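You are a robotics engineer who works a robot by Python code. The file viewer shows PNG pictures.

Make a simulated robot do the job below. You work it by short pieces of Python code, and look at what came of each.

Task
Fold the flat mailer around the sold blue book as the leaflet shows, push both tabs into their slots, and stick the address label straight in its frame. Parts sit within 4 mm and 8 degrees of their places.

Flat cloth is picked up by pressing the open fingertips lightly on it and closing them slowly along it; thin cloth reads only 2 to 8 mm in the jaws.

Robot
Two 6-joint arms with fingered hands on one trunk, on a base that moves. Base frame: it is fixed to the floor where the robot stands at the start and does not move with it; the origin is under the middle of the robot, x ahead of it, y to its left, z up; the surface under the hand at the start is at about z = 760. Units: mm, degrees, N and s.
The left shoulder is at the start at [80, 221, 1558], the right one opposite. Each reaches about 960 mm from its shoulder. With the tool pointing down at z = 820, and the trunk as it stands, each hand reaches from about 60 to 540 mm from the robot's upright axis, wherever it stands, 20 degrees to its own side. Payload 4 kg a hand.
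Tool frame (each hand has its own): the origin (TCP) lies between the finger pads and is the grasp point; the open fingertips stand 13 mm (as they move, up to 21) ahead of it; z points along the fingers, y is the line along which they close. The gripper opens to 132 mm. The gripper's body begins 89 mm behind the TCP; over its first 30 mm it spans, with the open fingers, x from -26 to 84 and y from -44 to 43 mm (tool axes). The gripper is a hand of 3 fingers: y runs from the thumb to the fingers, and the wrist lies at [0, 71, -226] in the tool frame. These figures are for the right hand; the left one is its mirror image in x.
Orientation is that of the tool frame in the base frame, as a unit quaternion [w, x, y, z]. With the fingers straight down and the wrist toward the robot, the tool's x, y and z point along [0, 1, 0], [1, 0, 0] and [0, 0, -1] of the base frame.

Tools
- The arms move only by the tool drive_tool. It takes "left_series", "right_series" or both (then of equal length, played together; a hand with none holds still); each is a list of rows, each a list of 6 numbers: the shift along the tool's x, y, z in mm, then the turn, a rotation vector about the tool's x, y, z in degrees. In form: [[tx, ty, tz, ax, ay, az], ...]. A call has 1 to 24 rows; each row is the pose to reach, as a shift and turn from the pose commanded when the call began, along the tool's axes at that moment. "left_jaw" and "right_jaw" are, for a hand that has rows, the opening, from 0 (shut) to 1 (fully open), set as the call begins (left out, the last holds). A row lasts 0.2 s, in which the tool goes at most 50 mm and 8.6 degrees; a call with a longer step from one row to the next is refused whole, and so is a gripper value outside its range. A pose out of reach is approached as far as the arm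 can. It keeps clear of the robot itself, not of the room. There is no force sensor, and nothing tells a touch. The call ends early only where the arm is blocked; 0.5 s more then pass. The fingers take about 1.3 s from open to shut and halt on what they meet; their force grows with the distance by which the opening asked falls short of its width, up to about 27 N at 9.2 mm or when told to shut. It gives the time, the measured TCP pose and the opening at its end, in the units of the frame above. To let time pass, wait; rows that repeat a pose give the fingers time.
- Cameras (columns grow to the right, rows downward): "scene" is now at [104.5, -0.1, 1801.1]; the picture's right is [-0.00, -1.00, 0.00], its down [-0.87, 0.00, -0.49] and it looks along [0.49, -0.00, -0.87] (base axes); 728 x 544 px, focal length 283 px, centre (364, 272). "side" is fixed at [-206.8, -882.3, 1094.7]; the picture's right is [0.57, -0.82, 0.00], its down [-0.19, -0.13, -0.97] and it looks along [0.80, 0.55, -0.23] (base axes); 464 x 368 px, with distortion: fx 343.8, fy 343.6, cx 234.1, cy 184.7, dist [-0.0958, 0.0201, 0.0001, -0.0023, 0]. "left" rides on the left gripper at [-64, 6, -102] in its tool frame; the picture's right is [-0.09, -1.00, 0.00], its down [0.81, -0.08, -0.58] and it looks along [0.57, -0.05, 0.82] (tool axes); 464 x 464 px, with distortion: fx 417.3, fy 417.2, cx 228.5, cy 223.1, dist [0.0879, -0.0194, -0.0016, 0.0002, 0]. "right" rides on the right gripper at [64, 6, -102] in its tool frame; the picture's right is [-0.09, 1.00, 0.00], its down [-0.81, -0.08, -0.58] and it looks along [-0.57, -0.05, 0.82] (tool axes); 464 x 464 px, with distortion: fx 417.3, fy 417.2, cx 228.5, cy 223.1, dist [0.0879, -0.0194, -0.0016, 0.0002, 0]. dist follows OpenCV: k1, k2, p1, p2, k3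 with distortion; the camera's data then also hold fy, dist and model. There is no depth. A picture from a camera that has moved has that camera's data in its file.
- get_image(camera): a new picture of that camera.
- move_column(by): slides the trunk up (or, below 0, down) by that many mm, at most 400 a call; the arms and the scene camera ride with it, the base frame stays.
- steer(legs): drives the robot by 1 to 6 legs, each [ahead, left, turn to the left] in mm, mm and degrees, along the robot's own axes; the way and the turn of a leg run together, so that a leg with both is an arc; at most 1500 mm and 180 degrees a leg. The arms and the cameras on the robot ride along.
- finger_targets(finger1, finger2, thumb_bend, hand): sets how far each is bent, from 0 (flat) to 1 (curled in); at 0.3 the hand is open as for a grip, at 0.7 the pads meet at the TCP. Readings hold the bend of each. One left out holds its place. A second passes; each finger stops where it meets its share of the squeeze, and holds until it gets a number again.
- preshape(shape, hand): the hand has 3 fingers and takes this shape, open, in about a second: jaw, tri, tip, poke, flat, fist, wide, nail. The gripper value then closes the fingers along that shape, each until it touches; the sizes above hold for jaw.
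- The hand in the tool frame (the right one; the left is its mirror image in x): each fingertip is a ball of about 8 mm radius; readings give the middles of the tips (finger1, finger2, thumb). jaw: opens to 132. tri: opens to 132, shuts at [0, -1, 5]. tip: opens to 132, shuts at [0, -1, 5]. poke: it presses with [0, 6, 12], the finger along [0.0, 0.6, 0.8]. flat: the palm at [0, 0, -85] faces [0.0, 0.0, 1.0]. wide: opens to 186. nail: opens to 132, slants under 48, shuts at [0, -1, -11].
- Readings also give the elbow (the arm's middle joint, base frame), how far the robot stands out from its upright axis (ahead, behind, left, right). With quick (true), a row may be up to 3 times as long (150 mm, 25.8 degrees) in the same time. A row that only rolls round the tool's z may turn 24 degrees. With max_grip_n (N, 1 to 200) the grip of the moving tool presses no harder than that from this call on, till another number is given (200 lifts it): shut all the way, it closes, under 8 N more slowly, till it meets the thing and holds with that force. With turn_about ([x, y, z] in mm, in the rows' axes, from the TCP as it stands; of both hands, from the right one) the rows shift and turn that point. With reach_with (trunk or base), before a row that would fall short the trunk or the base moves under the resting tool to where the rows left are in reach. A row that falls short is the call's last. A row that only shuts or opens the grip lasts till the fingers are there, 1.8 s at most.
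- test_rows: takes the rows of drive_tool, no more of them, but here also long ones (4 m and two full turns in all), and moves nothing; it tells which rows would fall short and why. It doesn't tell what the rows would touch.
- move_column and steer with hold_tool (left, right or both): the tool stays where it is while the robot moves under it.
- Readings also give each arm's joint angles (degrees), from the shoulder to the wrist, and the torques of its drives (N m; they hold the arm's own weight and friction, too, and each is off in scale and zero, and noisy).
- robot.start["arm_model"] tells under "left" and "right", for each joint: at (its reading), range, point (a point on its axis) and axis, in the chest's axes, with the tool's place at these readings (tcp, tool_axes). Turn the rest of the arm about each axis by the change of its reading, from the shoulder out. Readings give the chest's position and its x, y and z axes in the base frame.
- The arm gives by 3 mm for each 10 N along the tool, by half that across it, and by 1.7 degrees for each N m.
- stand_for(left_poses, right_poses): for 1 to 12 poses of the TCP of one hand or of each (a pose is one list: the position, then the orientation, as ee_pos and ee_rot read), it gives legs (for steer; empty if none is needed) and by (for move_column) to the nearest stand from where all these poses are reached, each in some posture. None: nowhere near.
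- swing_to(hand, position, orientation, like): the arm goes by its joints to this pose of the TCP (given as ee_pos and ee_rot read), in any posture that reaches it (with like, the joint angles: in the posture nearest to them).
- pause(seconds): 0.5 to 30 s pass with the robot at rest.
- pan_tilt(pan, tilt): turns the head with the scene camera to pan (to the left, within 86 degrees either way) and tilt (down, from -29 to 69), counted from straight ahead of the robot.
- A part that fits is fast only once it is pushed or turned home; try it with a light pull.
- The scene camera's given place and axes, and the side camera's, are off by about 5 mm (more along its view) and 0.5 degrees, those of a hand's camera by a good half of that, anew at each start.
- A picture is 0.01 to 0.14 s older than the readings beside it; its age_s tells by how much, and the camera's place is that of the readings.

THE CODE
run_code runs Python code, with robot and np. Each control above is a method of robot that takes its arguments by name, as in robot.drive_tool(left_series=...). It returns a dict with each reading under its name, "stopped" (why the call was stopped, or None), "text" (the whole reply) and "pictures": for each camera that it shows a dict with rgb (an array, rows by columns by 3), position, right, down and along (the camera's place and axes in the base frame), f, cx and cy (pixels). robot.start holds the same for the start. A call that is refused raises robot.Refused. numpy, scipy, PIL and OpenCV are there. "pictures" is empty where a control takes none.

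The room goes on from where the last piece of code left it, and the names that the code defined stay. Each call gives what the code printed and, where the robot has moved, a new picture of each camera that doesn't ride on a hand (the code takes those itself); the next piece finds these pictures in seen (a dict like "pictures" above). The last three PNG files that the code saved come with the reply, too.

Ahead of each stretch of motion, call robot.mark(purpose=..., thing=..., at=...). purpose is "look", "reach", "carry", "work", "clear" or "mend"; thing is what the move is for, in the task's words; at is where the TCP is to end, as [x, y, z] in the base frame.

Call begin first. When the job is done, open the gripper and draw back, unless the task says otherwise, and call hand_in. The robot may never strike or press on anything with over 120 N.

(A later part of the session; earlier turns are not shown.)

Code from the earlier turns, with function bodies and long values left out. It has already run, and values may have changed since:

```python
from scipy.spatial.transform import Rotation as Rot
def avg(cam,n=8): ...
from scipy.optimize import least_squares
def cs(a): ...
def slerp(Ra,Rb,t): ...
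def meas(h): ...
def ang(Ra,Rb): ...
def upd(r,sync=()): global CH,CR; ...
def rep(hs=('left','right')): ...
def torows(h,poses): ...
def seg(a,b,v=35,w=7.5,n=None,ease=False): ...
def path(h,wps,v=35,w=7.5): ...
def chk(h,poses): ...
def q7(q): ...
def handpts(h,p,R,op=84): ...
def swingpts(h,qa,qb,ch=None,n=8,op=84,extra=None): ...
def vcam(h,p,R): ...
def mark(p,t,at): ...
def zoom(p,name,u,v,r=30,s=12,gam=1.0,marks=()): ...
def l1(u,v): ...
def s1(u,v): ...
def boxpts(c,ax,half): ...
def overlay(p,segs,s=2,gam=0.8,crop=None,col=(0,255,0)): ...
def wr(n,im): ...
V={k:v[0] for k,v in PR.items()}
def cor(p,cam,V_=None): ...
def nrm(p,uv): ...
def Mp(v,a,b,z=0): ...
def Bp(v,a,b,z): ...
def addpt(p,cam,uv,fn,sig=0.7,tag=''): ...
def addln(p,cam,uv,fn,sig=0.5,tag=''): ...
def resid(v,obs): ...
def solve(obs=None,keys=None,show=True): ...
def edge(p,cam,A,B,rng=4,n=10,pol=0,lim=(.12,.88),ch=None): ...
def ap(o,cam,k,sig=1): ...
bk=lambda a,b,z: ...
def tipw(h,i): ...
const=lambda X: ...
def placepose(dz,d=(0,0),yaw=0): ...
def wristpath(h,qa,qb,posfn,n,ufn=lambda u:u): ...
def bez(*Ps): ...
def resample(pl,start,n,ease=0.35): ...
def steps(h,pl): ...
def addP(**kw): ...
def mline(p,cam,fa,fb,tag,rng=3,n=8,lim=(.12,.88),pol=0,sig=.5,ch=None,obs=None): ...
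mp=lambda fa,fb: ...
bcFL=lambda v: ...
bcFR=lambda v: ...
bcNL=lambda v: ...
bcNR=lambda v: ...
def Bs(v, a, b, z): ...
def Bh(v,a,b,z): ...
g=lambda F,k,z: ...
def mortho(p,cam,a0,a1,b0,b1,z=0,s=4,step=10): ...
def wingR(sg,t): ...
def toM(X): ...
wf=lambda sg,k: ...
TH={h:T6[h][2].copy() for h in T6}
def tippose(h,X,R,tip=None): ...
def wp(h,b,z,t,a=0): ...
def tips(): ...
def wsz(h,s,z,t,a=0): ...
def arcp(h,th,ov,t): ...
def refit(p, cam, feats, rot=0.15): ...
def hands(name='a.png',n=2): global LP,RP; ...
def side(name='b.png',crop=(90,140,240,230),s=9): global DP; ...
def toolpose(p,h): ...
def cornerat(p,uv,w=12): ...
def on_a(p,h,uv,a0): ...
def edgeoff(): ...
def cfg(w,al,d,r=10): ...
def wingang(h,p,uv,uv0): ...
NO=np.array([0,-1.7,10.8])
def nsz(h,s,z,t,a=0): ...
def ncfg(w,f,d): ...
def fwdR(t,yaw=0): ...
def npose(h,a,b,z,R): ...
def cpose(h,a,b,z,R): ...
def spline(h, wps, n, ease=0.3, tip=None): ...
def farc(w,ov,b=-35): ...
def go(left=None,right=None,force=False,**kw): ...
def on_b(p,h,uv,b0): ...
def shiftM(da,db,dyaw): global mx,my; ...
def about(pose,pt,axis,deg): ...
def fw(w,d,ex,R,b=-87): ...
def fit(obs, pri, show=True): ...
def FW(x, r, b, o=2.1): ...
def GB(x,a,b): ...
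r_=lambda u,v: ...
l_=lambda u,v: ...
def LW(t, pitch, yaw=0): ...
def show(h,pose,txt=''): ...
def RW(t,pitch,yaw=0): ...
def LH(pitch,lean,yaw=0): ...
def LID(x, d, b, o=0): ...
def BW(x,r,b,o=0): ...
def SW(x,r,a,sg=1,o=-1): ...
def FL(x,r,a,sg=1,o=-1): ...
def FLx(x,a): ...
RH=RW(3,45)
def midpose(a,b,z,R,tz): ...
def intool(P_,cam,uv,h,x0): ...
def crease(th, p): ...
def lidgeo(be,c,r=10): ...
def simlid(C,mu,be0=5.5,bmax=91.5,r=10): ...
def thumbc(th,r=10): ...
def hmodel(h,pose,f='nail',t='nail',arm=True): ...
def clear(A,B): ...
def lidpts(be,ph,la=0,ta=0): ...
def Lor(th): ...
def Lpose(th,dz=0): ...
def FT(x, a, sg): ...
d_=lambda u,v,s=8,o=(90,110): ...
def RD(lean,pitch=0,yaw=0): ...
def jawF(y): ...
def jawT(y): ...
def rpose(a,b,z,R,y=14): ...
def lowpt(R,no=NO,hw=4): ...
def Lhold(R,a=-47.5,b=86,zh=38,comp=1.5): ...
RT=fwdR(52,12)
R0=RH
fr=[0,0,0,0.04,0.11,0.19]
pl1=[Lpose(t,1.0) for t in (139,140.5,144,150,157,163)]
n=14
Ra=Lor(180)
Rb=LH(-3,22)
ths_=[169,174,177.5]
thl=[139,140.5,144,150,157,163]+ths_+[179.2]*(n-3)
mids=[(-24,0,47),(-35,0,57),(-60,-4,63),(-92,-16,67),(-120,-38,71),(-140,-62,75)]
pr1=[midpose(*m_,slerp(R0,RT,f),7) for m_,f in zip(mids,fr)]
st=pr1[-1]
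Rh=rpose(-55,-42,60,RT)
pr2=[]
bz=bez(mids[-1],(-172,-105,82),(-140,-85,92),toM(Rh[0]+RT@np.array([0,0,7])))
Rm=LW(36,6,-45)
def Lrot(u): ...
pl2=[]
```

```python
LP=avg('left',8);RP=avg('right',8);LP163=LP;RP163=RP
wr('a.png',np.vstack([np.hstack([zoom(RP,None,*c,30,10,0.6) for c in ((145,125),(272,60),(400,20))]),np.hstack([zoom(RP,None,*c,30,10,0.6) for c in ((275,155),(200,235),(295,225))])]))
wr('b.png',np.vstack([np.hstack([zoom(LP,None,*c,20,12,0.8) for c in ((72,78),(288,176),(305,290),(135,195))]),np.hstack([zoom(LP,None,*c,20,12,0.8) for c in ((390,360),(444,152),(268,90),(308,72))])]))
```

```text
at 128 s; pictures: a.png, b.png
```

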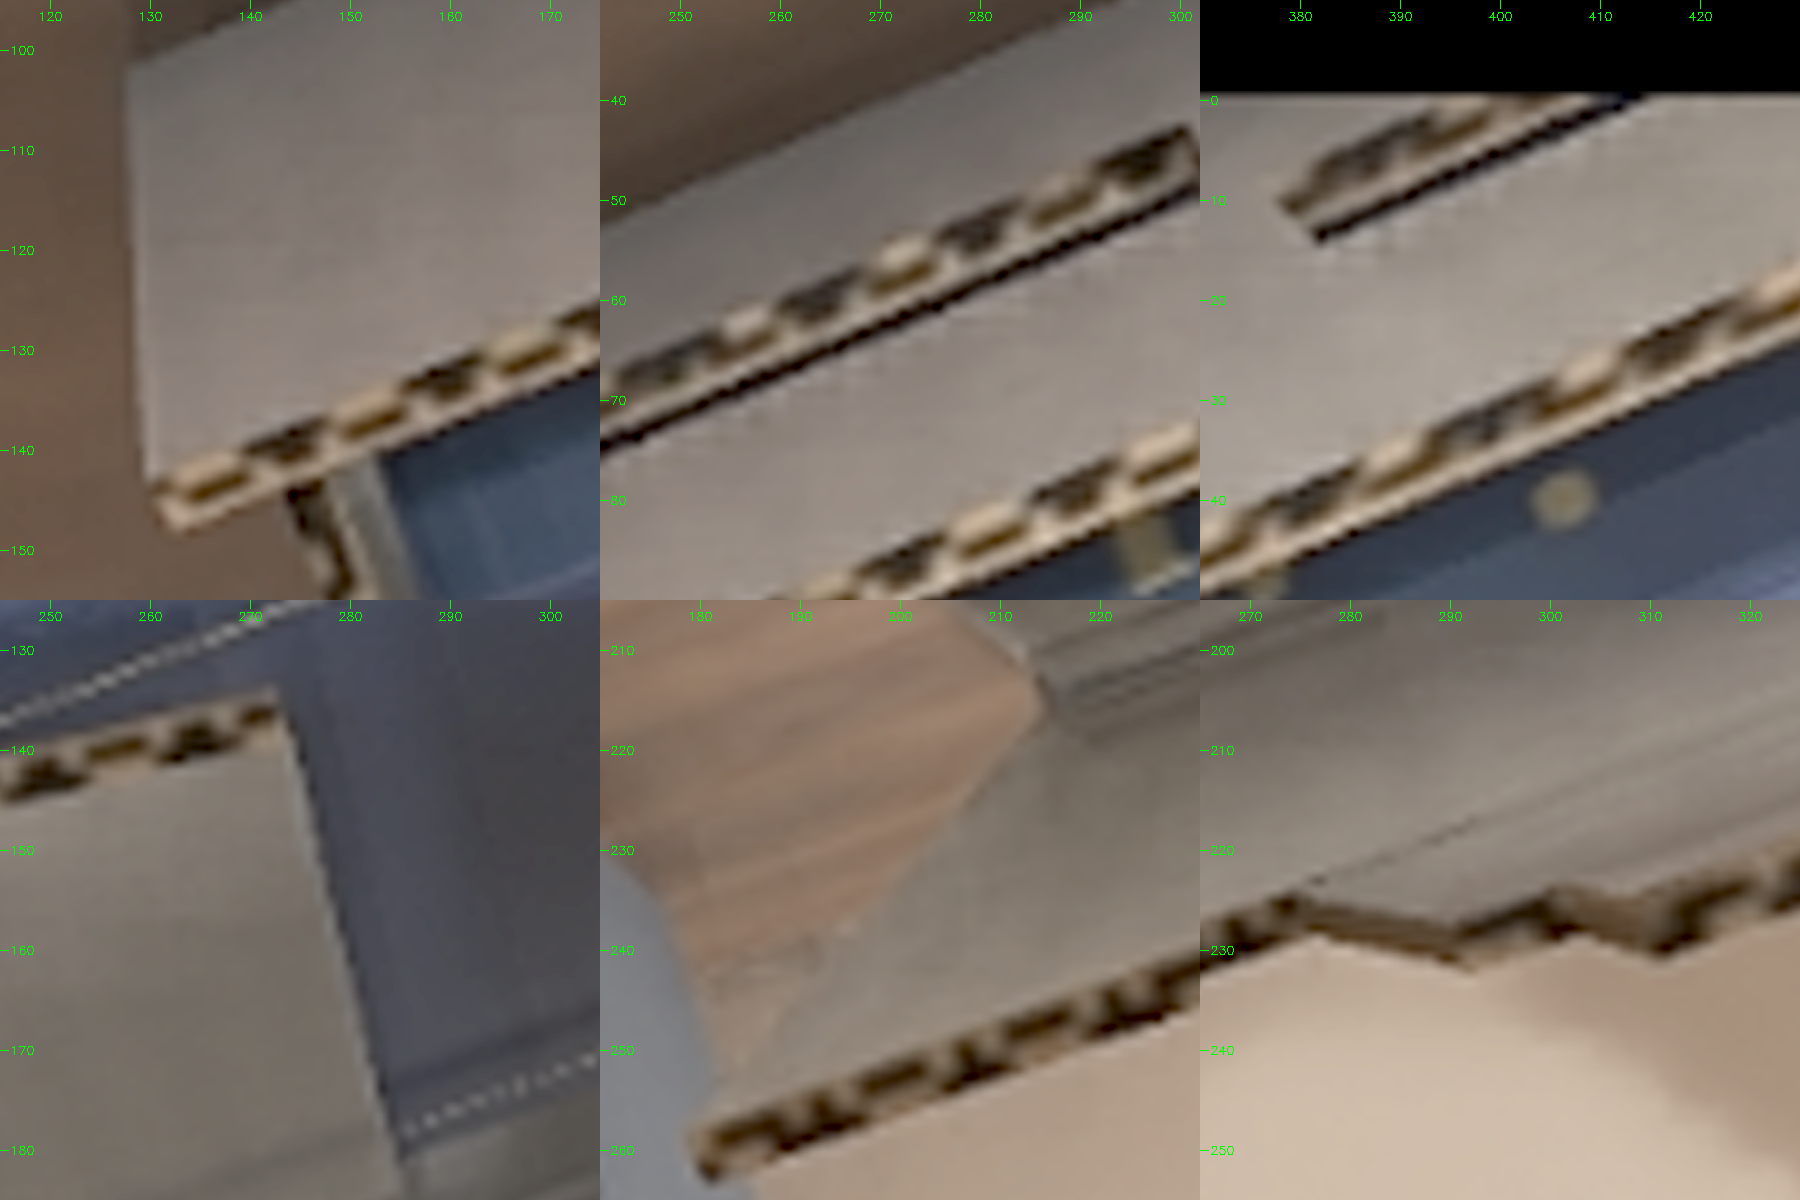

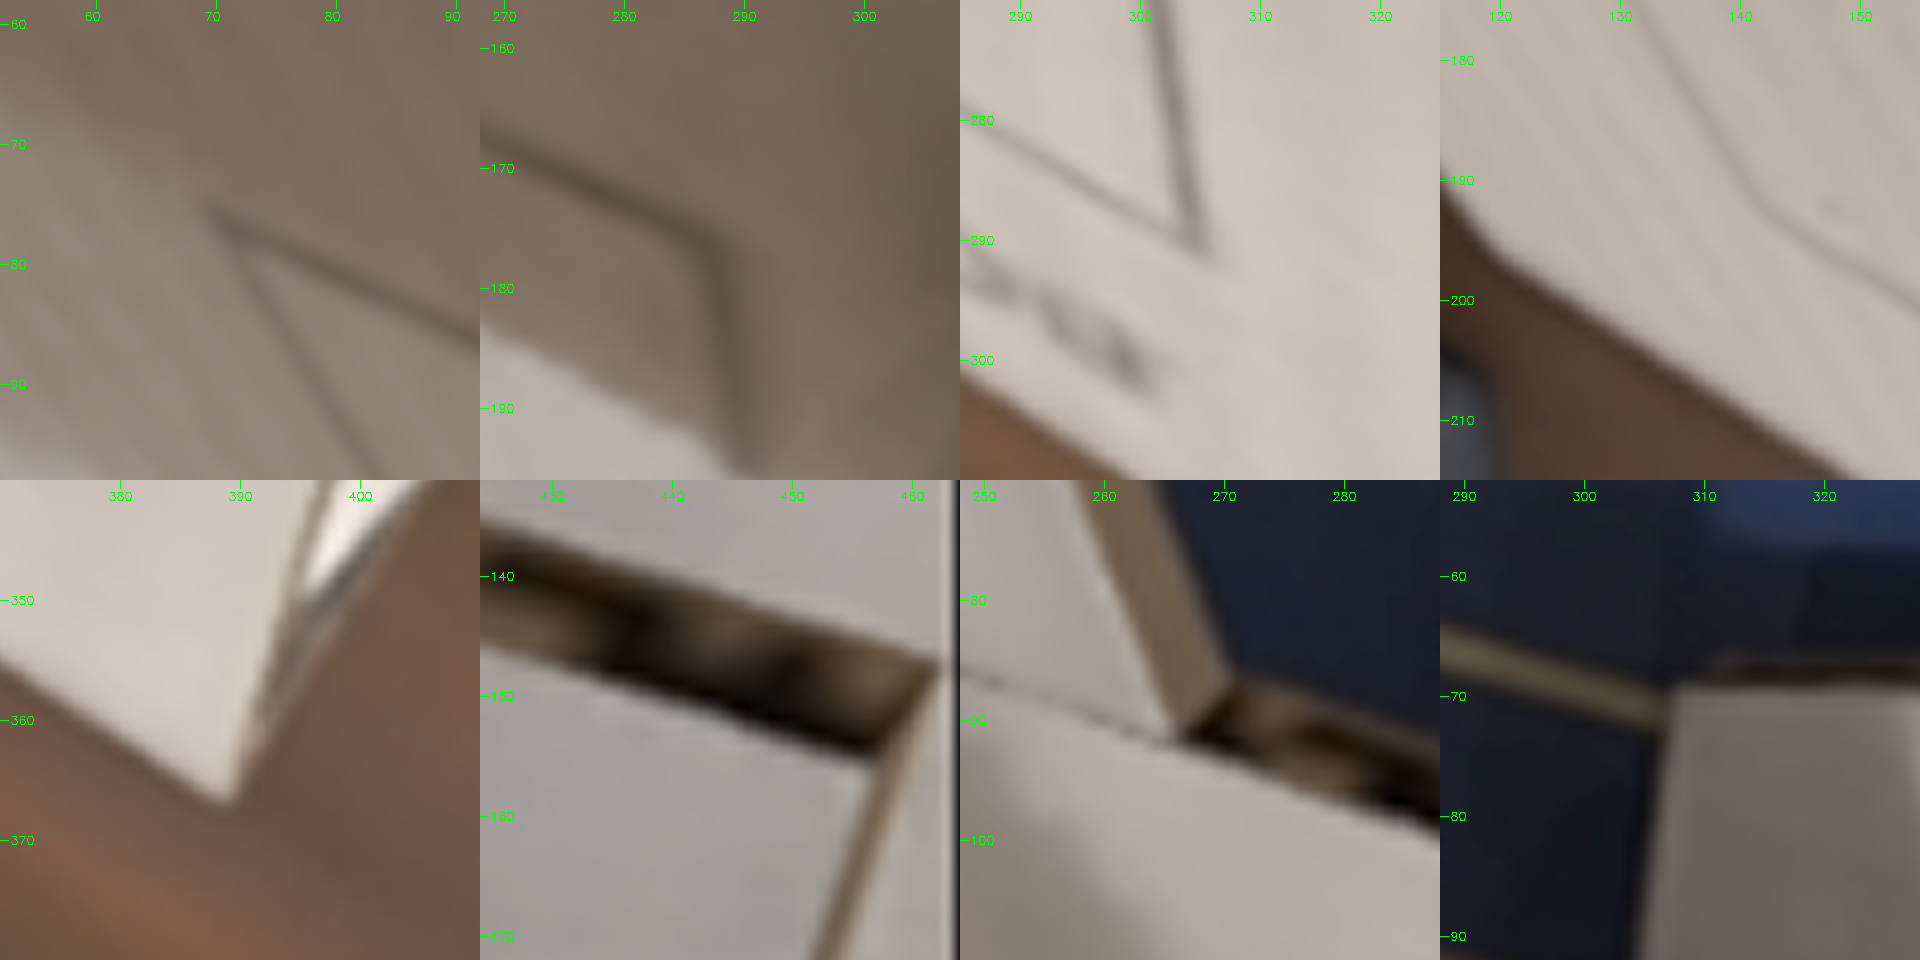

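```python
def fit2(obs,pri,show=True,st=0.8,sr=0.15):
    pri=dict(dict(da=(0,6),db=(0,6),dy=(0,3),dz=(0,0.3)),**pri);keys=list(pri)
    ids=list({id(o[0]):0 for o in obs});cams={id(o[0]):cor(o[0],o[1]) for o in obs};ns=[nrm(o[0],o[2]) for o in obs];nk=len(keys)
    def W(x,X):
        c,s=cs(x['dy']);return Mp(V,x['da']+X[0]*c-X[1]*s,x['db']+X[0]*s+X[1]*c,X[2]+x['dz'])
    def res(xv):
        x=dict(zip(keys,xv));out=[]
        CC={}
        for k,i in enumerate(ids):
            q=cams[i];e=xv[nk+6*k:nk+6*k+6];CC[i]=(Rot.from_rotvec(np.radians(e[3:])).as_matrix()@np.stack([q['right'],q['down'],q['along']]),q['position']+e[:3],q['f'])
        for o,n in zip(obs,ns):
            Rc,pc,f=CC[id(o[0])];X=np.array(o[3](x),float);sg=o[4] if len(o)>4 else 0.7
            if X.ndim==1: c=Rc@(W(x,X)-pc);out.append((c[:2]/c[2]-n[0,:2])*f/sg)
            else: m=np.cross(Rc@(W(x,X[0])-pc),Rc@(W(x,X[1])-pc));out.append(n@m/np.hypot(m[0],m[1])*f/sg)
        return out
    sig=np.r_[[pri[k][1] for k in keys],([st]*3+[sr]*3)*len(ids)];x0=np.r_[[pri[k][0] for k in keys],np.zeros(6*len(ids))]
    s=least_squares(lambda xv:np.concatenate(res(xv)+[(xv-x0)/sig]),x0,loss='soft_l1',f_scale=2)
    e=np.sqrt(np.diag(np.linalg.inv(s.jac.T@s.jac)));x=dict(zip(keys,s.x))
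    if show: print(' '.join('%s=%.1f(%.1f)'%(k,x[k],ee) for k,ee in zip(keys,e)),'\n res',[round(float(np.abs(r).max()),1) for r in res(s.x)],'\n cam',s.x[nk:].round(1).tolist())
    return x
T2=1.05
def FW2(x,r,b,o=T2):
    c,s=cs(x['w']);return (-72.5-r*c-o*s,b,-1+r*s-o*c)
def LID(x,d,b,o=0):
    c,s=cs(x['be']);c2,s2=cs(x['be']+x['ph']);H=x.get('Hb',37)
    return (72.5+H*c+d*c2+o*s2,b,-1+H*s+d*s2-o*c2)
def LIP(x,d,b,o=0):
    K=LID(x,x.get('L',149),0);c,s=cs(x['be']+x['ph']+x.get('la',0));return (K[0]+d*c+o*s,b,K[2]+d*s-o*c)
def TAB(x,d,b,o=0):
    K=LIP(x,x.get('Ll',21.5),0);c,s=cs(x['be']+x['ph']+x.get('la',0)+x.get('tl' if b>0 else 'tr',0));return (K[0]+d*c+o*s,b,K[2]+d*s-o*c)
R_,L_='right','left'
obs=[(RP,R_,(129.6,143.3),lambda x:FW2(x,x['Hf'],-104.4)),(RP,R_,(133,148.3),lambda x:FW2(x,x['Hf'],-104.4,-T2)),(RP,R_,(127.5,101),lambda x:FW2(x,0,-104.4),1),
 (RP,R_,np.array([[243,51.3],[292,30.3]]),lambda x:(FW2(x,0,-100),FW2(x,0,100)),1),
 (RP,R_,np.array([[270,87.3],[371,42.5],[429,16]]),lambda x:(FW2(x,x['Hf'],-100),FW2(x,x['Hf'],100)),1),
 (RP,R_,(377.3,10.2),lambda x:FW2(x,x['s1'],17.2),1),(RP,R_,(381.5,14.6),lambda x:FW2(x,x['s2'],17.2),1),(RP,R_,(300.7,42.3),lambda x:FW2(x,x['s1'],-17.2),1),
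 (RP,R_,np.array([[243,75.3],[300,49.6]]),lambda x:(FW2(x,x['s2'],-40),FW2(x,x['s2'],-20)),1),
 (RP,R_,(181,263.2),lambda x:LID(x,x['L'],-104.4,T2)),(RP,R_,(276,228.6),lambda x:LID(x,x['L'],-x['bl'],T2),1),(RP,R_,(292,232.3),lambda x:LIP(x,x['Ll'],-x['bl2'],T2),1),
 (RP,R_,(311.3,231),lambda x:TAB(x,10.5,-x['bt'],T2),1),(RP,R_,(214.3,216),lambda x:LID(x,0,-104.4,-T2),1.5),
 (RP,R_,(272.5,133.7),lambda x:FL(x,60.5,-58.2,-1,-T2),1),(RP,R_,(285,180.3),lambda x:FL(x,60.5,58.2,-1,T2),2),
 (LP,L_,(456.7,156),lambda x:LID(x,x['L'],104.4,T2)),(LP,L_,(266,92),lambda x:LID(x,x['L'],x['bl'],T2)),(LP,L_,(388.7,367.6),lambda x:LID(x,0,104.4,T2),1),(LP,L_,(119.5,196.5),lambda x:LID(x,0,-104.4,T2),1),
 (LP,L_,(307.4,69),lambda x:FL(x,60.5,-58.2,1,T2),1),
 (LP,L_,(70.3,76),lambda x:LID(x,x['fd']+x['fh'],x['fb']-x['fw'],T2)),(LP,L_,(287.6,177.3),lambda x:LID(x,x['fd']+x['fh'],x['fb']+x['fw'],T2)),
 (LP,L_,(305,290.5),lambda x:LID(x,x['fd']-x['fh'],x['fb']+x['fw'],T2)),(LP,L_,(142,192.7),lambda x:LID(x,x['fd']-x['fh'],x['fb']-x['fw'],T2),1),
 (RP,R_,np.array([[246,136.7],[275,126]]),lambda x:(GB(x,-51.8,-80),GB(x,-51.8,80))),(LP,L_,np.array([[290,66],[305,70.6]]),lambda x:(GB(x,-51.8,-80),GB(x,-51.8,80))),
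 (RP,R_,np.array([[287,177.8],[304,171]]),lambda x:(GB(x,55.7,-80),GB(x,55.7,80)))]
x=fit2(obs,dict(w=(62,8),Hf=(34,0.7),s1=(12.3,1),s2=(18.6,1),be=(91,4),ph=(72,8),L=(149,0.7),Hb=(37,0.7),bl=(55,2),bl2=(50,2),bt=(43,3),Ll=(21.5,1),la=(0,2),wl=(88,5),wr=(88,5),fl=(172,5),fr=(172,5),fd=(75,10),fh=(40,10),fb=(0,5),fw=(60,10),ka=(0,3),kb=(0,1)))
```

```text
da=-1.2(0.9) db=0.9(0.7) dy=0.3(0.2) dz=-0.0(0.3) w=61.1(0.9) Hf=33.5(0.6) s1=12.4(0.6) s2=17.6(0.6) be=87.1(1.4) ph=74.8(1.4) L=149.0(0.6) Hb=37.0(0.5) bl=56.1(0.3) bl2=49.7(0.5) bt=42.6(0.5) Ll=21.5(1.0) la=-0.0(0.9) wl=93.3(1.4) wr=95.1(0.9) fl=169.0(1.7) fr=174.9(0.6) fd=74.2(0.8) fh=42.6(0.4) fb=-1.0(0.7) fw=60.6(0.5) ka=1.0(0.7) kb=0.0(1.0) 
 res [1.0, 1.3, 1.0, 1.1, 1.7, 1.3, 0.8, 0.5, 0.7, 0.1, 0.4, 0.1, 0.1, 1.3, 0.5, 4.4, 0.3, 0.4, 0.7, 0.4, 0.1, 0.7, 0.6, 0.4, 0.2, 1.4, 0.4, 0.9] 
 cam [-0.9, 0.3, 0.3, -0.1, -0.1, -0.1, 0.9, -0.3, -0.2, 0.1, 0.1, 0.1]
at 128 s; pictures: none, as the robot has not moved
```

```python
go(left=pl2,right=pr2,right_jaw=12/186)
shiftM(-1.0,0.8,0.3)
rep();tips()
hands('a.png'); side('b.png',crop=(90,110,240,230),s=8)
```

```text
left t 131.5 p [492.3  53.8 803. ] err [-0.94 -1.47  0.78] ang 0.1 w 114.9 q [ -18.8  -17.   116.2    0.5  -56.9 -146.7] 
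   tau [2.74 3.77 6.93 0.29 0.76 0.28] bend [0.06, 0.05, 0.48] tips [[-11.7, 98.8, -8.7], [12.9, 99.1, -9.4], [0.1, -30.8, -12.8]]
right t 131.5 p [539.1 -64.9 836.7] err [ 2.24 -1.26 -1.32] ang 0.2 w 11.6 q [-24.7 -17.2 118.9  -1.  -89.7   5.6] 
   tau [0.55 4.16 7.48 0.03 0.19 0.1 ] bend [0.67, 0.67, 0.66] tips [[11.9, 14.7, 5.0], [-11.5, 12.4, 4.7], [0.0, -15.1, 3.4]]
left tips in mailer frame (z over board) [[-177.9, 97.1, 48.5], [-178.3, 74.6, 58.3], [-48.3, 84.3, 50.3]]
right tips in mailer frame (z over board) [[-38.3, -29.1, 82.2], [-35.2, -52.3, 80.5], [-55.2, -44.6, 59.7]]
at 131 s; pictures: scene, side, a.png, b.png
```

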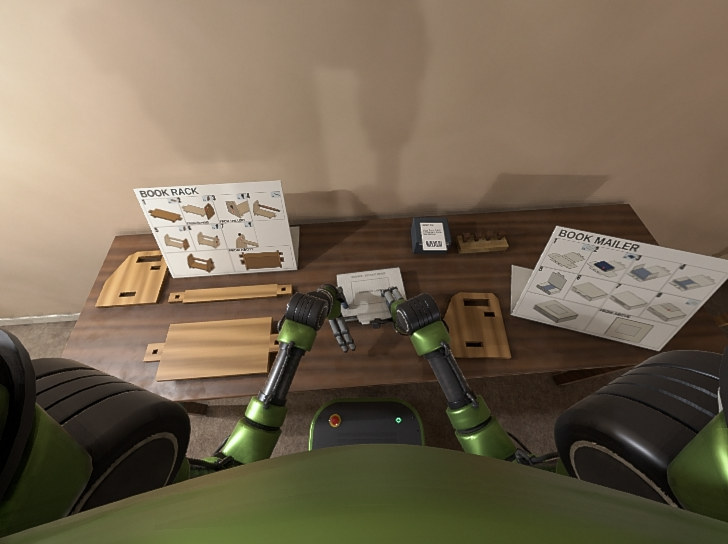

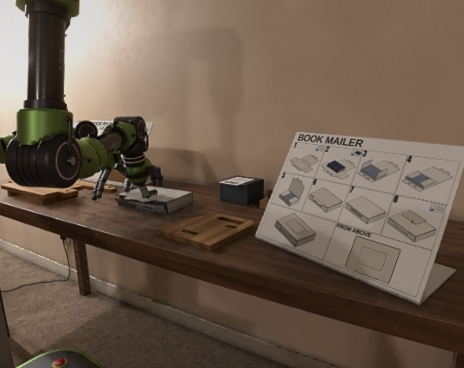

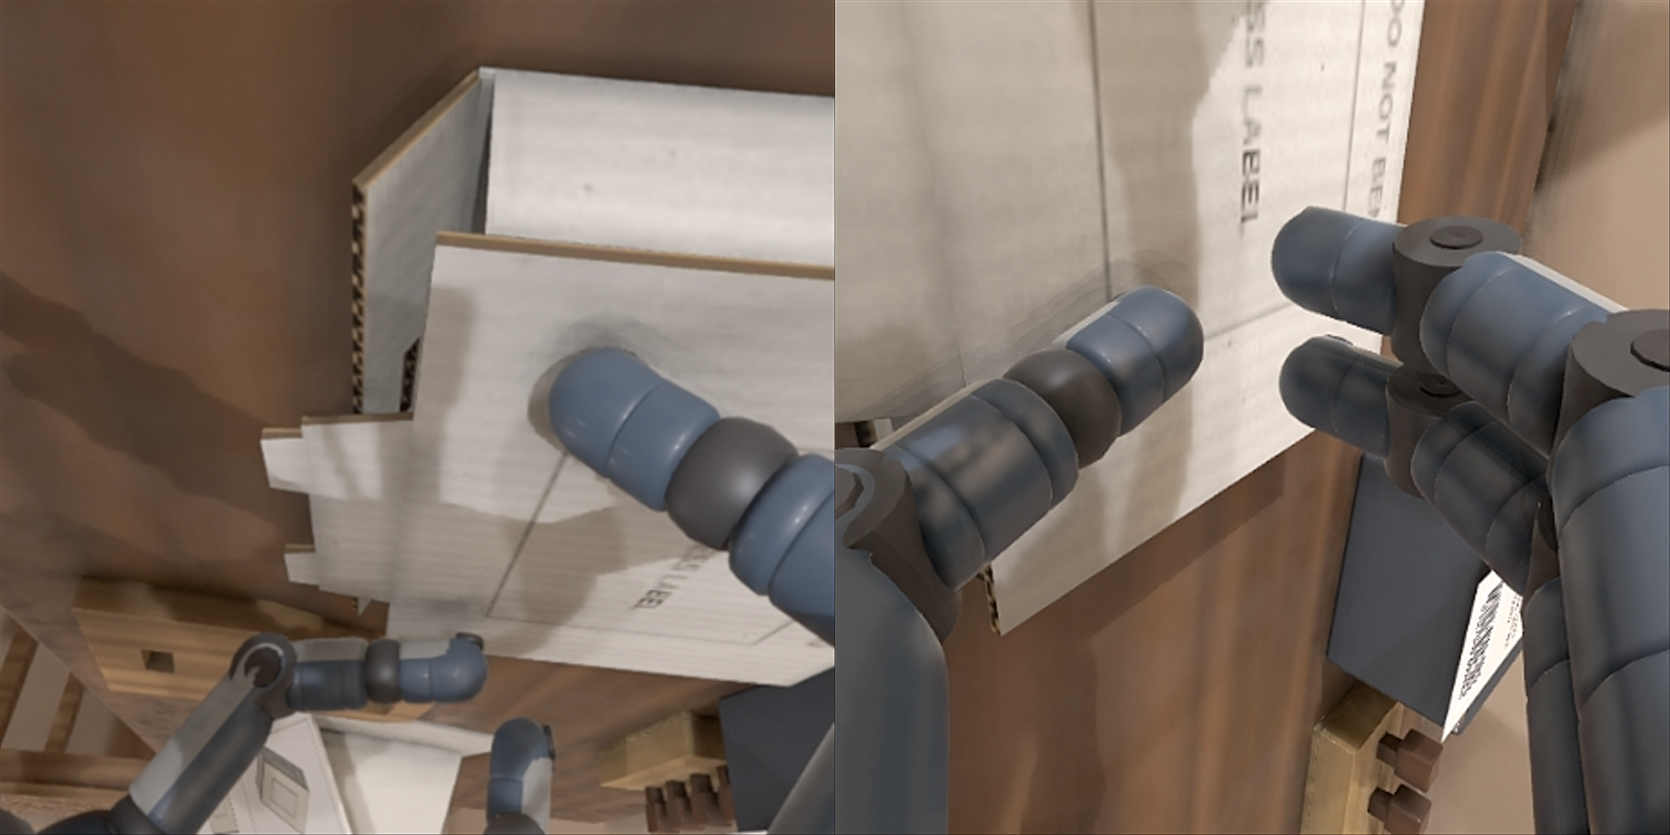

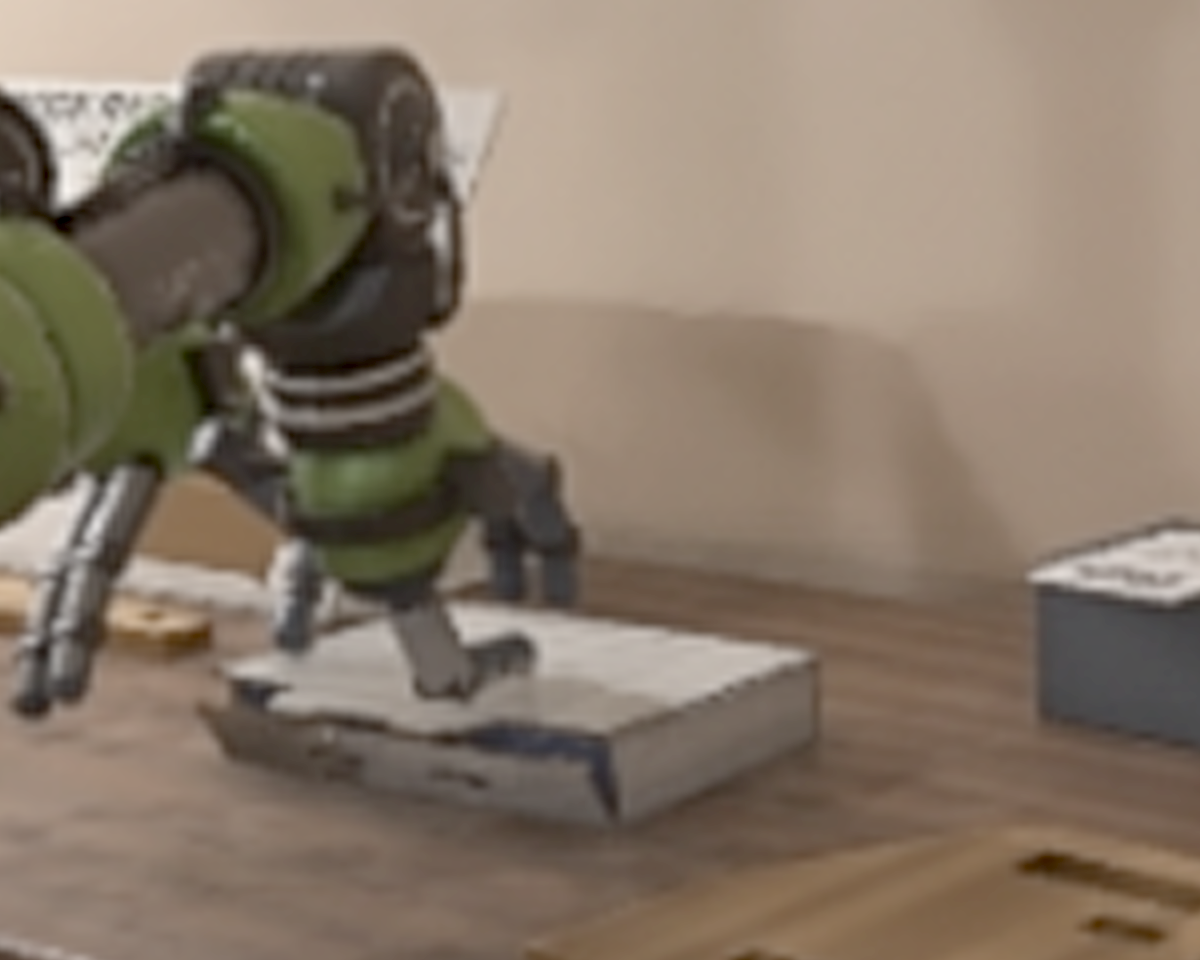

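```python
LP=avg('left',8);RP=avg('right',8);LPc=LP;RPc=RP
def zz(name,P_,cs_,r=20,s=12,gam=0.8,k=4):
    ims=[zoom(P_,None,*c,r,s,gam) for c in cs_]
    while len(ims)%k: ims.append(ims[0]*0)
    wr(name,np.vstack([np.hstack(ims[i:i+k]) for i in range(0,len(ims),k)]))
zz('a.png',LP,[(270,45),(203,103),(255,130),(225,225),(158,245),(160,270),(168,312),(208,340),(272,342),(440,378),(445,148),(445,55)])
wr('b.png',overlay(LP,[],8,0.7,crop=(110,330,330,464)))
```

```text
at 131 s; pictures: a.png, b.png
```

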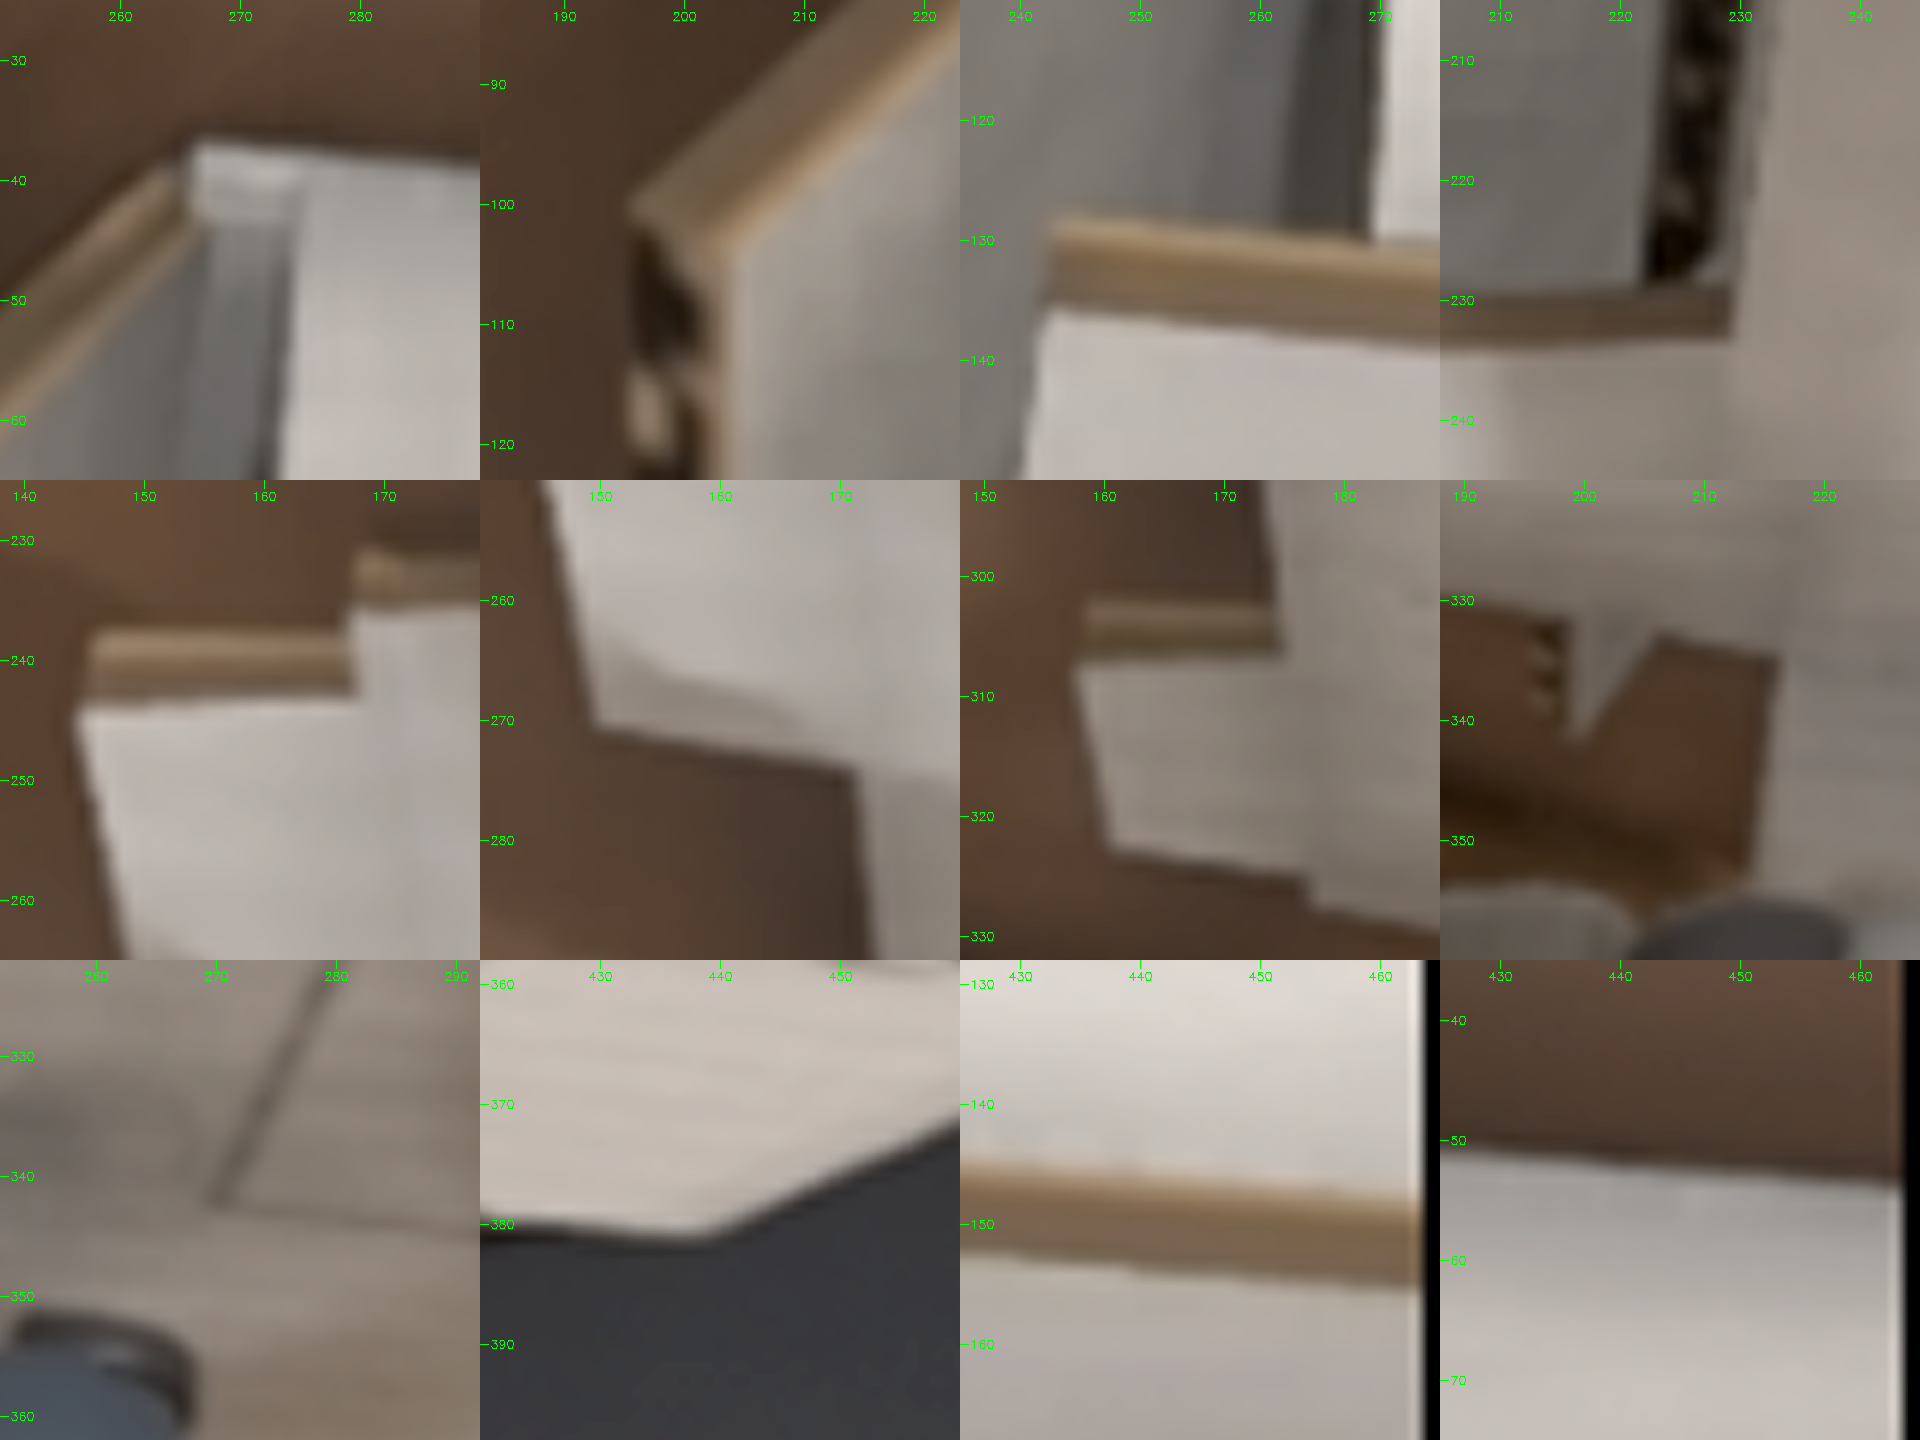

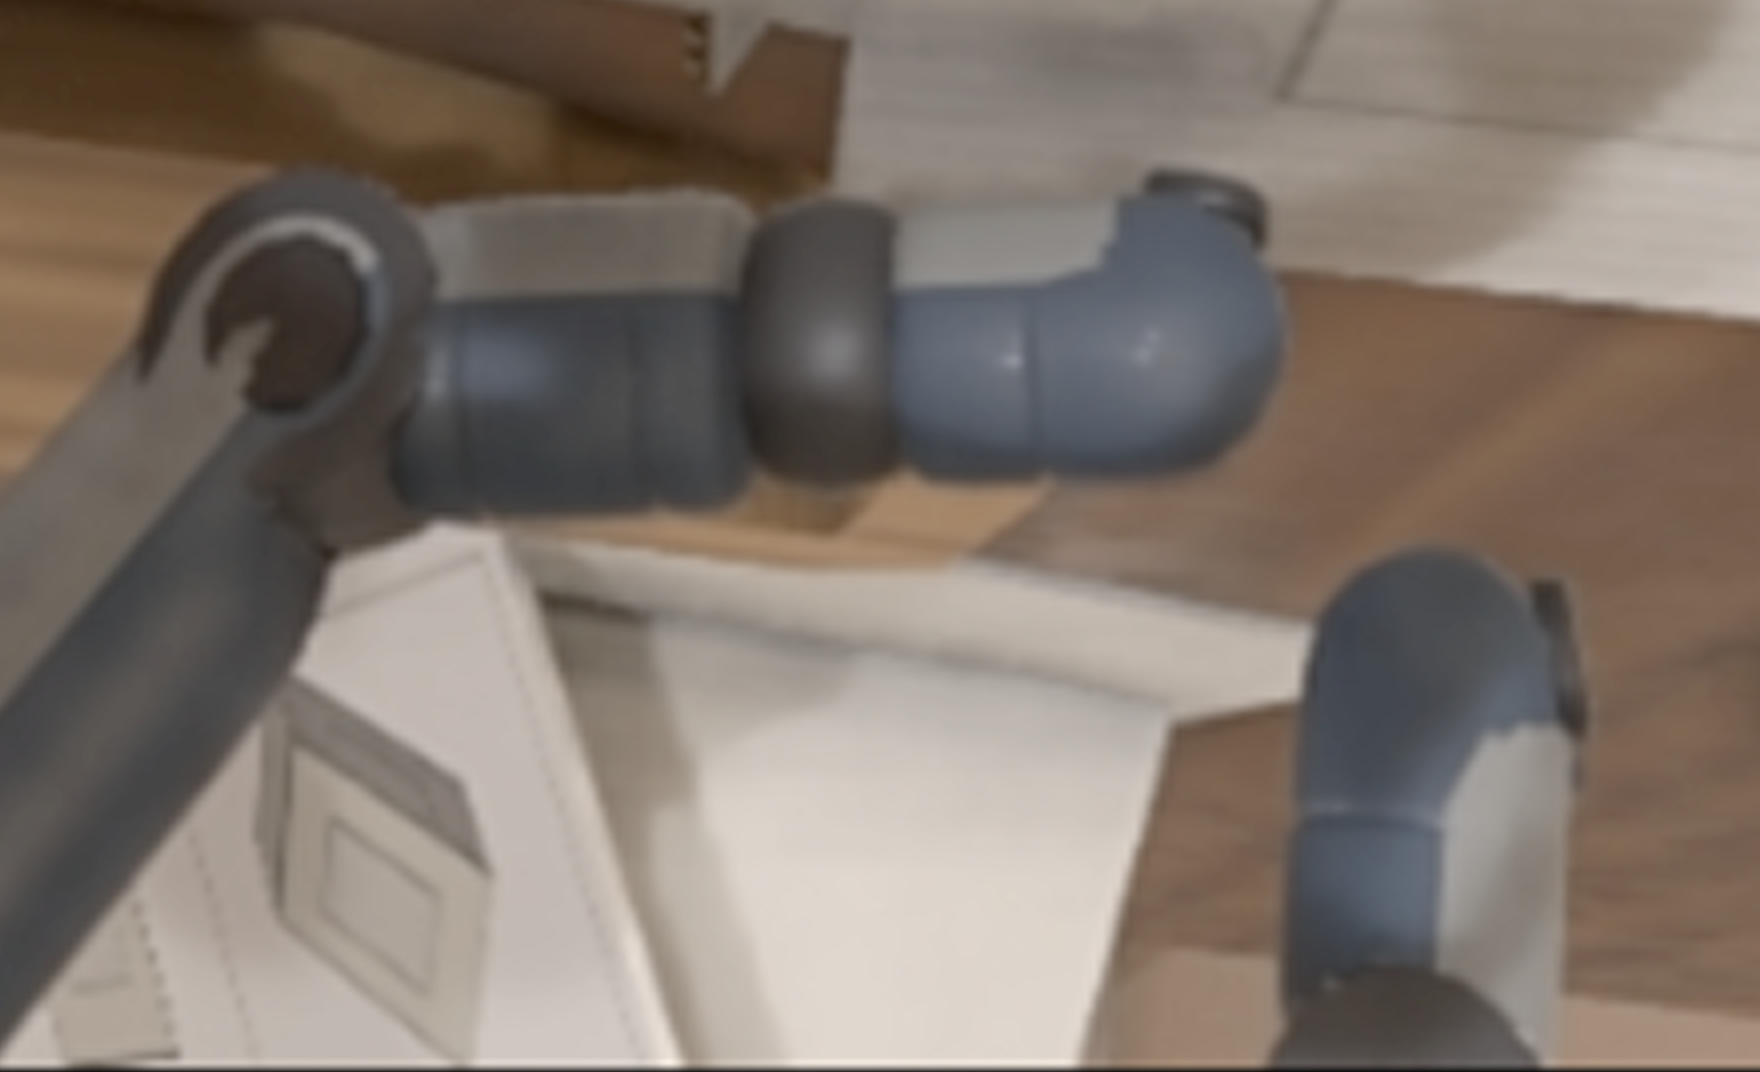

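```python
def LID2(x,d,b,o=0):
    # lid given by its front edge (ah,zh); d from the back crease
    L=149.;c,s=cs(x['ep']);return (x['ah']+(L-d)*c+o*s,b,x['zh']-(L-d)*s+o*c)
obs=[(LP,L_,(195.2,99.7),lambda x:FW2(x,x['Hf'],104.4)),(LP,L_,(203.8,104.7),lambda x:FW2(x,x['Hf'],104.4,-T2)),(LP,L_,(262.5,38.5),lambda x:FW2(x,0,104.4),1.5),
 (LP,L_,(199,342),lambda x:FW2(x,x['Hf'],-104.4,-T2)),
 (LP,L_,(242,135.8),lambda x:LID(x,x['L'],104.4,T2)),(LP,L_,(242.6,127.8),lambda x:LID(x,x['L'],104.4,-T2)),(LP,L_,(229.5,233.5),lambda x:LID(x,x['L'],x['bl'],T2)),(LP,L_,(216.5,334.7),lambda x:LID(x,x['L'],-x['bl'],T2)),
 (LP,L_,np.array([[426,152.3],[462,155.6]]),lambda x:(LID(x,0,104.4,T2),LID(x,149,104.4,T2))),(LP,L_,(439,381.5),lambda x:LID(x,0,-104.4,T2),1.5),
 (LP,L_,(167,235.8),lambda x:LIP(x,x['Ll'],x['bl2'],T2)),(LP,L_,(177.2,327.7),lambda x:LIP(x,x['Ll'],-x['bl2'],T2)),
 (LP,L_,(167.8,243),lambda x:LIP(x,x['Ll'],x['b1'],T2)),(LP,L_,(171.2,274.2),lambda x:LIP(x,x['Ll'],x['b2'],T2)),(LP,L_,(175,306.7),lambda x:LIP(x,x['Ll'],-x['b2'],T2)),(LP,L_,(177,325),lambda x:LIP(x,x['Ll'],-x['b1'],T2)),
 (LP,L_,(144.2,244.2),lambda x:TAB(x,x['Lt'],x['b3'],T2)),(LP,L_,(149.7,270.7),lambda x:TAB(x,x['Lt'],x['b4'],T2)),(LP,L_,(157.6,307.3),lambda x:TAB(x,x['Lt'],-x['b4'],T2)),(LP,L_,(160.6,322.8),lambda x:TAB(x,x['Lt'],-x['b3'],T2)),
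 (LP,L_,(269.6,342.2),lambda x:LID(x,x['fd']+42.6,-60.6,T2)),
 (LP,L_,np.array([[280,37.5],[430,50.6],[462,53.8]]),lambda x:((-70,x['sb'],-2.1),(70,x['sb'],-2.1)),1),
 (LP,L_,np.array([[274.8,50],[273.5,62],[270.5,112],[269.5,129]]),lambda x:(SW(x,0,-x['wa'],1,T2),SW(x,32,-x['wa'],1,T2))),
 (RP,R_,r_(1001,634),lambda x:LID(x,x['L'],-104.4,T2),1.5),(RP,R_,np.array([r_(1421,10),r_(1401,210)]),lambda x:(LID(x,0,-104.4,T2),LID(x,0,104.4,T2)),1.5),
 (RP,R_,np.array([r_(1091,10),r_(1108,290)]),lambda x:(LID(x,x['fd']+42.6,-60,T2),LID(x,x['fd']+42.6,60,T2)),1),
 (RP,R_,np.array([r_(1150,535),r_(1300,437)]),lambda x:(LID(x,0,-104.4,T2),LID(x,149,-104.4,T2)),1)]
x=fit2(obs,dict(w=(61,3),Hf=(33.7,0.5),be=(90,4),ph=(88,8),L=(149,0.7),Hb=(37,0.7),bl=(56,1),bl2=(50,2),b1=(45,2),b2=(19,2),b3=(43,2),b4=(21,2),Ll=(21.5,1),Lt=(10.5,1),la=(0,1),wl=(92,4),fd=(74.3,0.5),sb=(106.5,1),wa=(71,1)))
print('lid front',np.round(LID(x,x['L'],0),1))
for nm,uv in [('front',(1288,335)),('top',(1150,478)),('nailtip',(1267,235)),('nail low',(1200,172)),('back',(1000,203)),('j1',(820,340)),('j2',(290,325)),('j2 low',(320,172))]:
    print(nm,intool(LP,'left',(110+uv[0]/8,330+uv[1]/8),'right',0 if nm not in('j2','j2 low') else 8))
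for nm,uv in [('ftip',(1440,548)),('fin',(1302,700)),('fnail',(1550,580)),('fj1',(1410,1070))]:
    print(nm,intool(LP,'left',(110+uv[0]/8,330+uv[1]/8),'right',12))
```

```text
da=1.2(0.8) db=0.6(0.7) dy=0.1(0.1) dz=-0.0(0.3) w=60.5(0.8) Hf=33.6(0.4) be=91.3(0.9) ph=88.2(0.9) L=148.7(0.5) Hb=37.0(0.5) bl=56.2(0.4) bl2=50.5(0.5) b1=45.4(0.5) b2=18.7(0.6) b3=43.1(0.5) b4=20.7(0.5) Ll=22.3(0.2) Lt=8.9(0.2) la=-0.4(0.5) wl=94.1(3.1) fd=74.6(0.4) sb=105.3(0.4) wa=70.1(0.4) 
 res [1.6, 1.5, 0.5, 0.3, 1.2, 1.6, 0.1, 0.1, 0.7, 0.9, 0.3, 0.6, 0.1, 0.3, 0.6, 0.1, 0.3, 0.4, 0.3, 0.7, 0.5, 0.4, 0.8, 0.5, 1.7, 0.1, 0.2] 
 cam [0.3, 0.2, -0.1, 0.1, -0.0, 0.1, -0.3, -0.2, 0.4, 0.0, -0.0, -0.1]
lid front [-77.1   0.   37.2]
front (array([  0., -10.,  11.]), 233)
top (array([ 0., -8., -1.]), 232)
nailtip (array([  0., -16.,  14.]), 235)
nail low (array([  0., -22.,  13.]), 236)
back (array([  0., -28.,   1.]), 237)
j1 (array([  0., -28., -14.]), 237)
j2 (array([  8., -47., -42.]), 237)
j2 low (array([  8., -54., -36.]), 240)
ftip (array([12.,  7., 10.]), 218)
fin (array([12.,  9., -1.]), 217)
fnail (array([12., 12., 14.]), 218)
fj1 (array([12., 27., -7.]), 215)
at 131 s; pictures: none, as the robot has not moved
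```

```python
shiftM(1.0,0.5,0.1)
def simtab(path,mu=1.0,Mt=41.,Ml=174.,off=(0,0),zh=33.6,ah=-77.,Lt=9.5,Ll=21.7,wall=(-88.3,27.8),ds=0.15,trace=False,mun=0.5,comp=0.25):
    # quasi-static; moments in N mm, angles in rad; vectorised over nothing, Newton on 4 dof with frozen normal force for friction
    from math import sin,cos,hypot,radians as rd
    ky=rd(23);kt=Mt/ky;kl=Ml/ky;circ=[(0,0,8.8,mu),(6.2,-8.6,1.0,mun),(3,-9.4,1.0,mun),(0,-9.8,1.0,mun),(-8,0.5,8.8,mu)]
    P=np.array(path,float)+off;S=np.r_[0,np.cumsum(np.linalg.norm(np.diff(P,axis=0),axis=1))];ss=np.unique(np.r_[np.arange(0,S[-1],ds),S]);C=np.c_[np.interp(ss,S,P[:,0]),np.interp(ss,S,P[:,1])]
    q=np.array([0,0,0,0.]);pl=pt=0.;kc=40.;ft={};out=[];c0=C[0]
    def cr(th,p,k,My):
        H=k*0.18/0.82;f=k*(th-p)-H*p
        if abs(f)>My: p=p+(abs(f)-My)*(1 if f>0 else -1)/(k+H)
        return k*(th-p),p
    def G(q,c,q0,c0,ft):
        la,ta=q[0]/20,q[1]/10;al=la+ta;Hx,Hz=ah-Ll*cos(la),zh-Ll*sin(la);X,Zc=c[0]+q[2],c[1]+q[3]
        M1,p1=cr(la,pl,kl,Ml);M2,p2=cr(ta,pt,kt,Mt);g=[-M1,-M2,-q[2]/comp,-q[3]/comp];nf={}
        dla,dta=(q[0]-q0[0])/20,(q[1]-q0[1])/10;dX,dZ=X-c0[0]-q0[2],Zc-c0[1]-q0[3]
        for j,(Ax,Az,an,L) in enumerate(((ah,zh,la,Ll),(Hx,Hz,al,Lt-0.6))):
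            ux,uz=-cos(an),-sin(an)
            for i,(ox,oz,r,m) in enumerate(circ+[(wall[0]-X,wall[1]-Zc,1.0,0.3)]):
                x_,z_=X+ox,Zc+oz;s=min(L,max(0,(x_-Ax)*ux+(z_-Az)*uz));px,pz=Ax+s*ux,Az+s*uz;d=hypot(px-x_,pz-z_);pen=r+1.05-d
                if pen<=0: continue
                nx,nz=(px-x_)/d,(pz-z_)/d;N=kc*pen*(1 if i<5 or j==0 else 0.02);px-=nx*1.05;pz-=nz*1.05
                vx=-dla*(pz-zh)-(dta*(pz-Hz) if j else 0)-(dX if i<5 else 0);vz=dla*(px-ah)+(dta*(px-Hx) if j else 0)-(dZ if i<5 else 0)
                T=ft.get((i,j),0)-20*(-nz*vx+nx*vz);T=max(-m*N,min(m*N,T));nf[(i,j)]=T
                fx,fz=N*nx-T*nz,N*nz+T*nx
                g[0]+=(px-ah)*fz-(pz-zh)*fx
                if j: g[1]+=(px-Hx)*fz-(pz-Hz)*fx
                if i<5: g[2]-=fx;g[3]-=fz
        return np.array([g[0]/20,g[1]/10,g[2],g[3]]),p1,p2,nf
    for c in C:
        q0=q.copy()
        for it in range(40):
            g=G(q,c,q0,c0,ft)[0]-0.3*(q-q0)
            if np.abs(g).max()<0.01: break
            J=np.array([(G(q+1e-4*e,c,q0,c0,ft)[0]-0.3*(q+1e-4*e-q0)-g)/1e-4 for e in np.eye(4)]).T
            dq=np.linalg.solve(-J+np.eye(4)*(0.5 if it<8 else 15),g);q=q+dq*min(1,0.25/np.abs(dq).max())
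        _,pl,pt,ft=G(q,c,q0,c0,ft);c0=c
        out.append((c[0],c[1],np.degrees(q[0]/20),np.degrees(q[1]/10),-q[2]/comp,-q[3]/comp,np.degrees(pl),np.degrees(pt)))
    out=np.array(out)
    return out[[np.argmin(np.abs(ss-s)) for s in S]] if not trace else out
import time;t0=time.time()
pa=[(-112,47),(-112,40),(-111.5,33),(-110.5,27),(-109,21),(-106,18),(-103,18),(-100,19),(-97.5,21.5)]
for mu in (0.5,1.0): print(simtab(pa,mu).round(1))
print(time.time()-t0)
```

```text
[[-112.    47.     0.     0.    -0.    -0.     0.     0. ]
 [-112.    40.     6.     6.3   -0.2   -1.6    0.     0. ]
 [-111.5   33.    15.5   16.7    0.4   -4.1    0.     0. ]
 [-110.5   27.    16.7   28.2    2.5   -3.4    0.     6.1]
 [-109.    21.    18.1   50.1    4.    -4.4    0.    22.2]
 [-106.    18.    18.2   70.     6.3   -3.4    0.    38.5]
 [-103.    18.    18.2   85.4   10.    -2.3    0.    51.2]
 [-100.    19.    18.1  100.5   16.1    0.8    0.    63.5]
 [ -97.5   21.5    1.5  133.6    9.7    3.3    0.    90.7]]
[[-112.    47.     0.     0.    -0.    -0.     0.     0. ]
 [-112.    40.     6.     6.3   -0.2   -1.6    0.     0. ]
 [-111.5   33.    15.5   16.7    0.4   -4.1    0.     0. ]
 [-110.5   27.    16.6   28.6    2.3   -3.4    0.     6.1]
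 [-109.    21.    18.5   49.1    2.9   -6.9    0.    21.4]
 [-106.    18.    18.8   68.4    6.3   -7.     0.    37.2]
 [-103.    18.    19.    82.9   11.4   -5.9    0.    49.1]
 [-100.    19.    18.8   96.1   18.8   -2.3    0.    59.9]
 [ -97.5   21.5   17.8  101.5   27.9    5.7    0.    64.4]]
1.0611748695373535
at 131 s; pictures: none, as the robot has not moved
```

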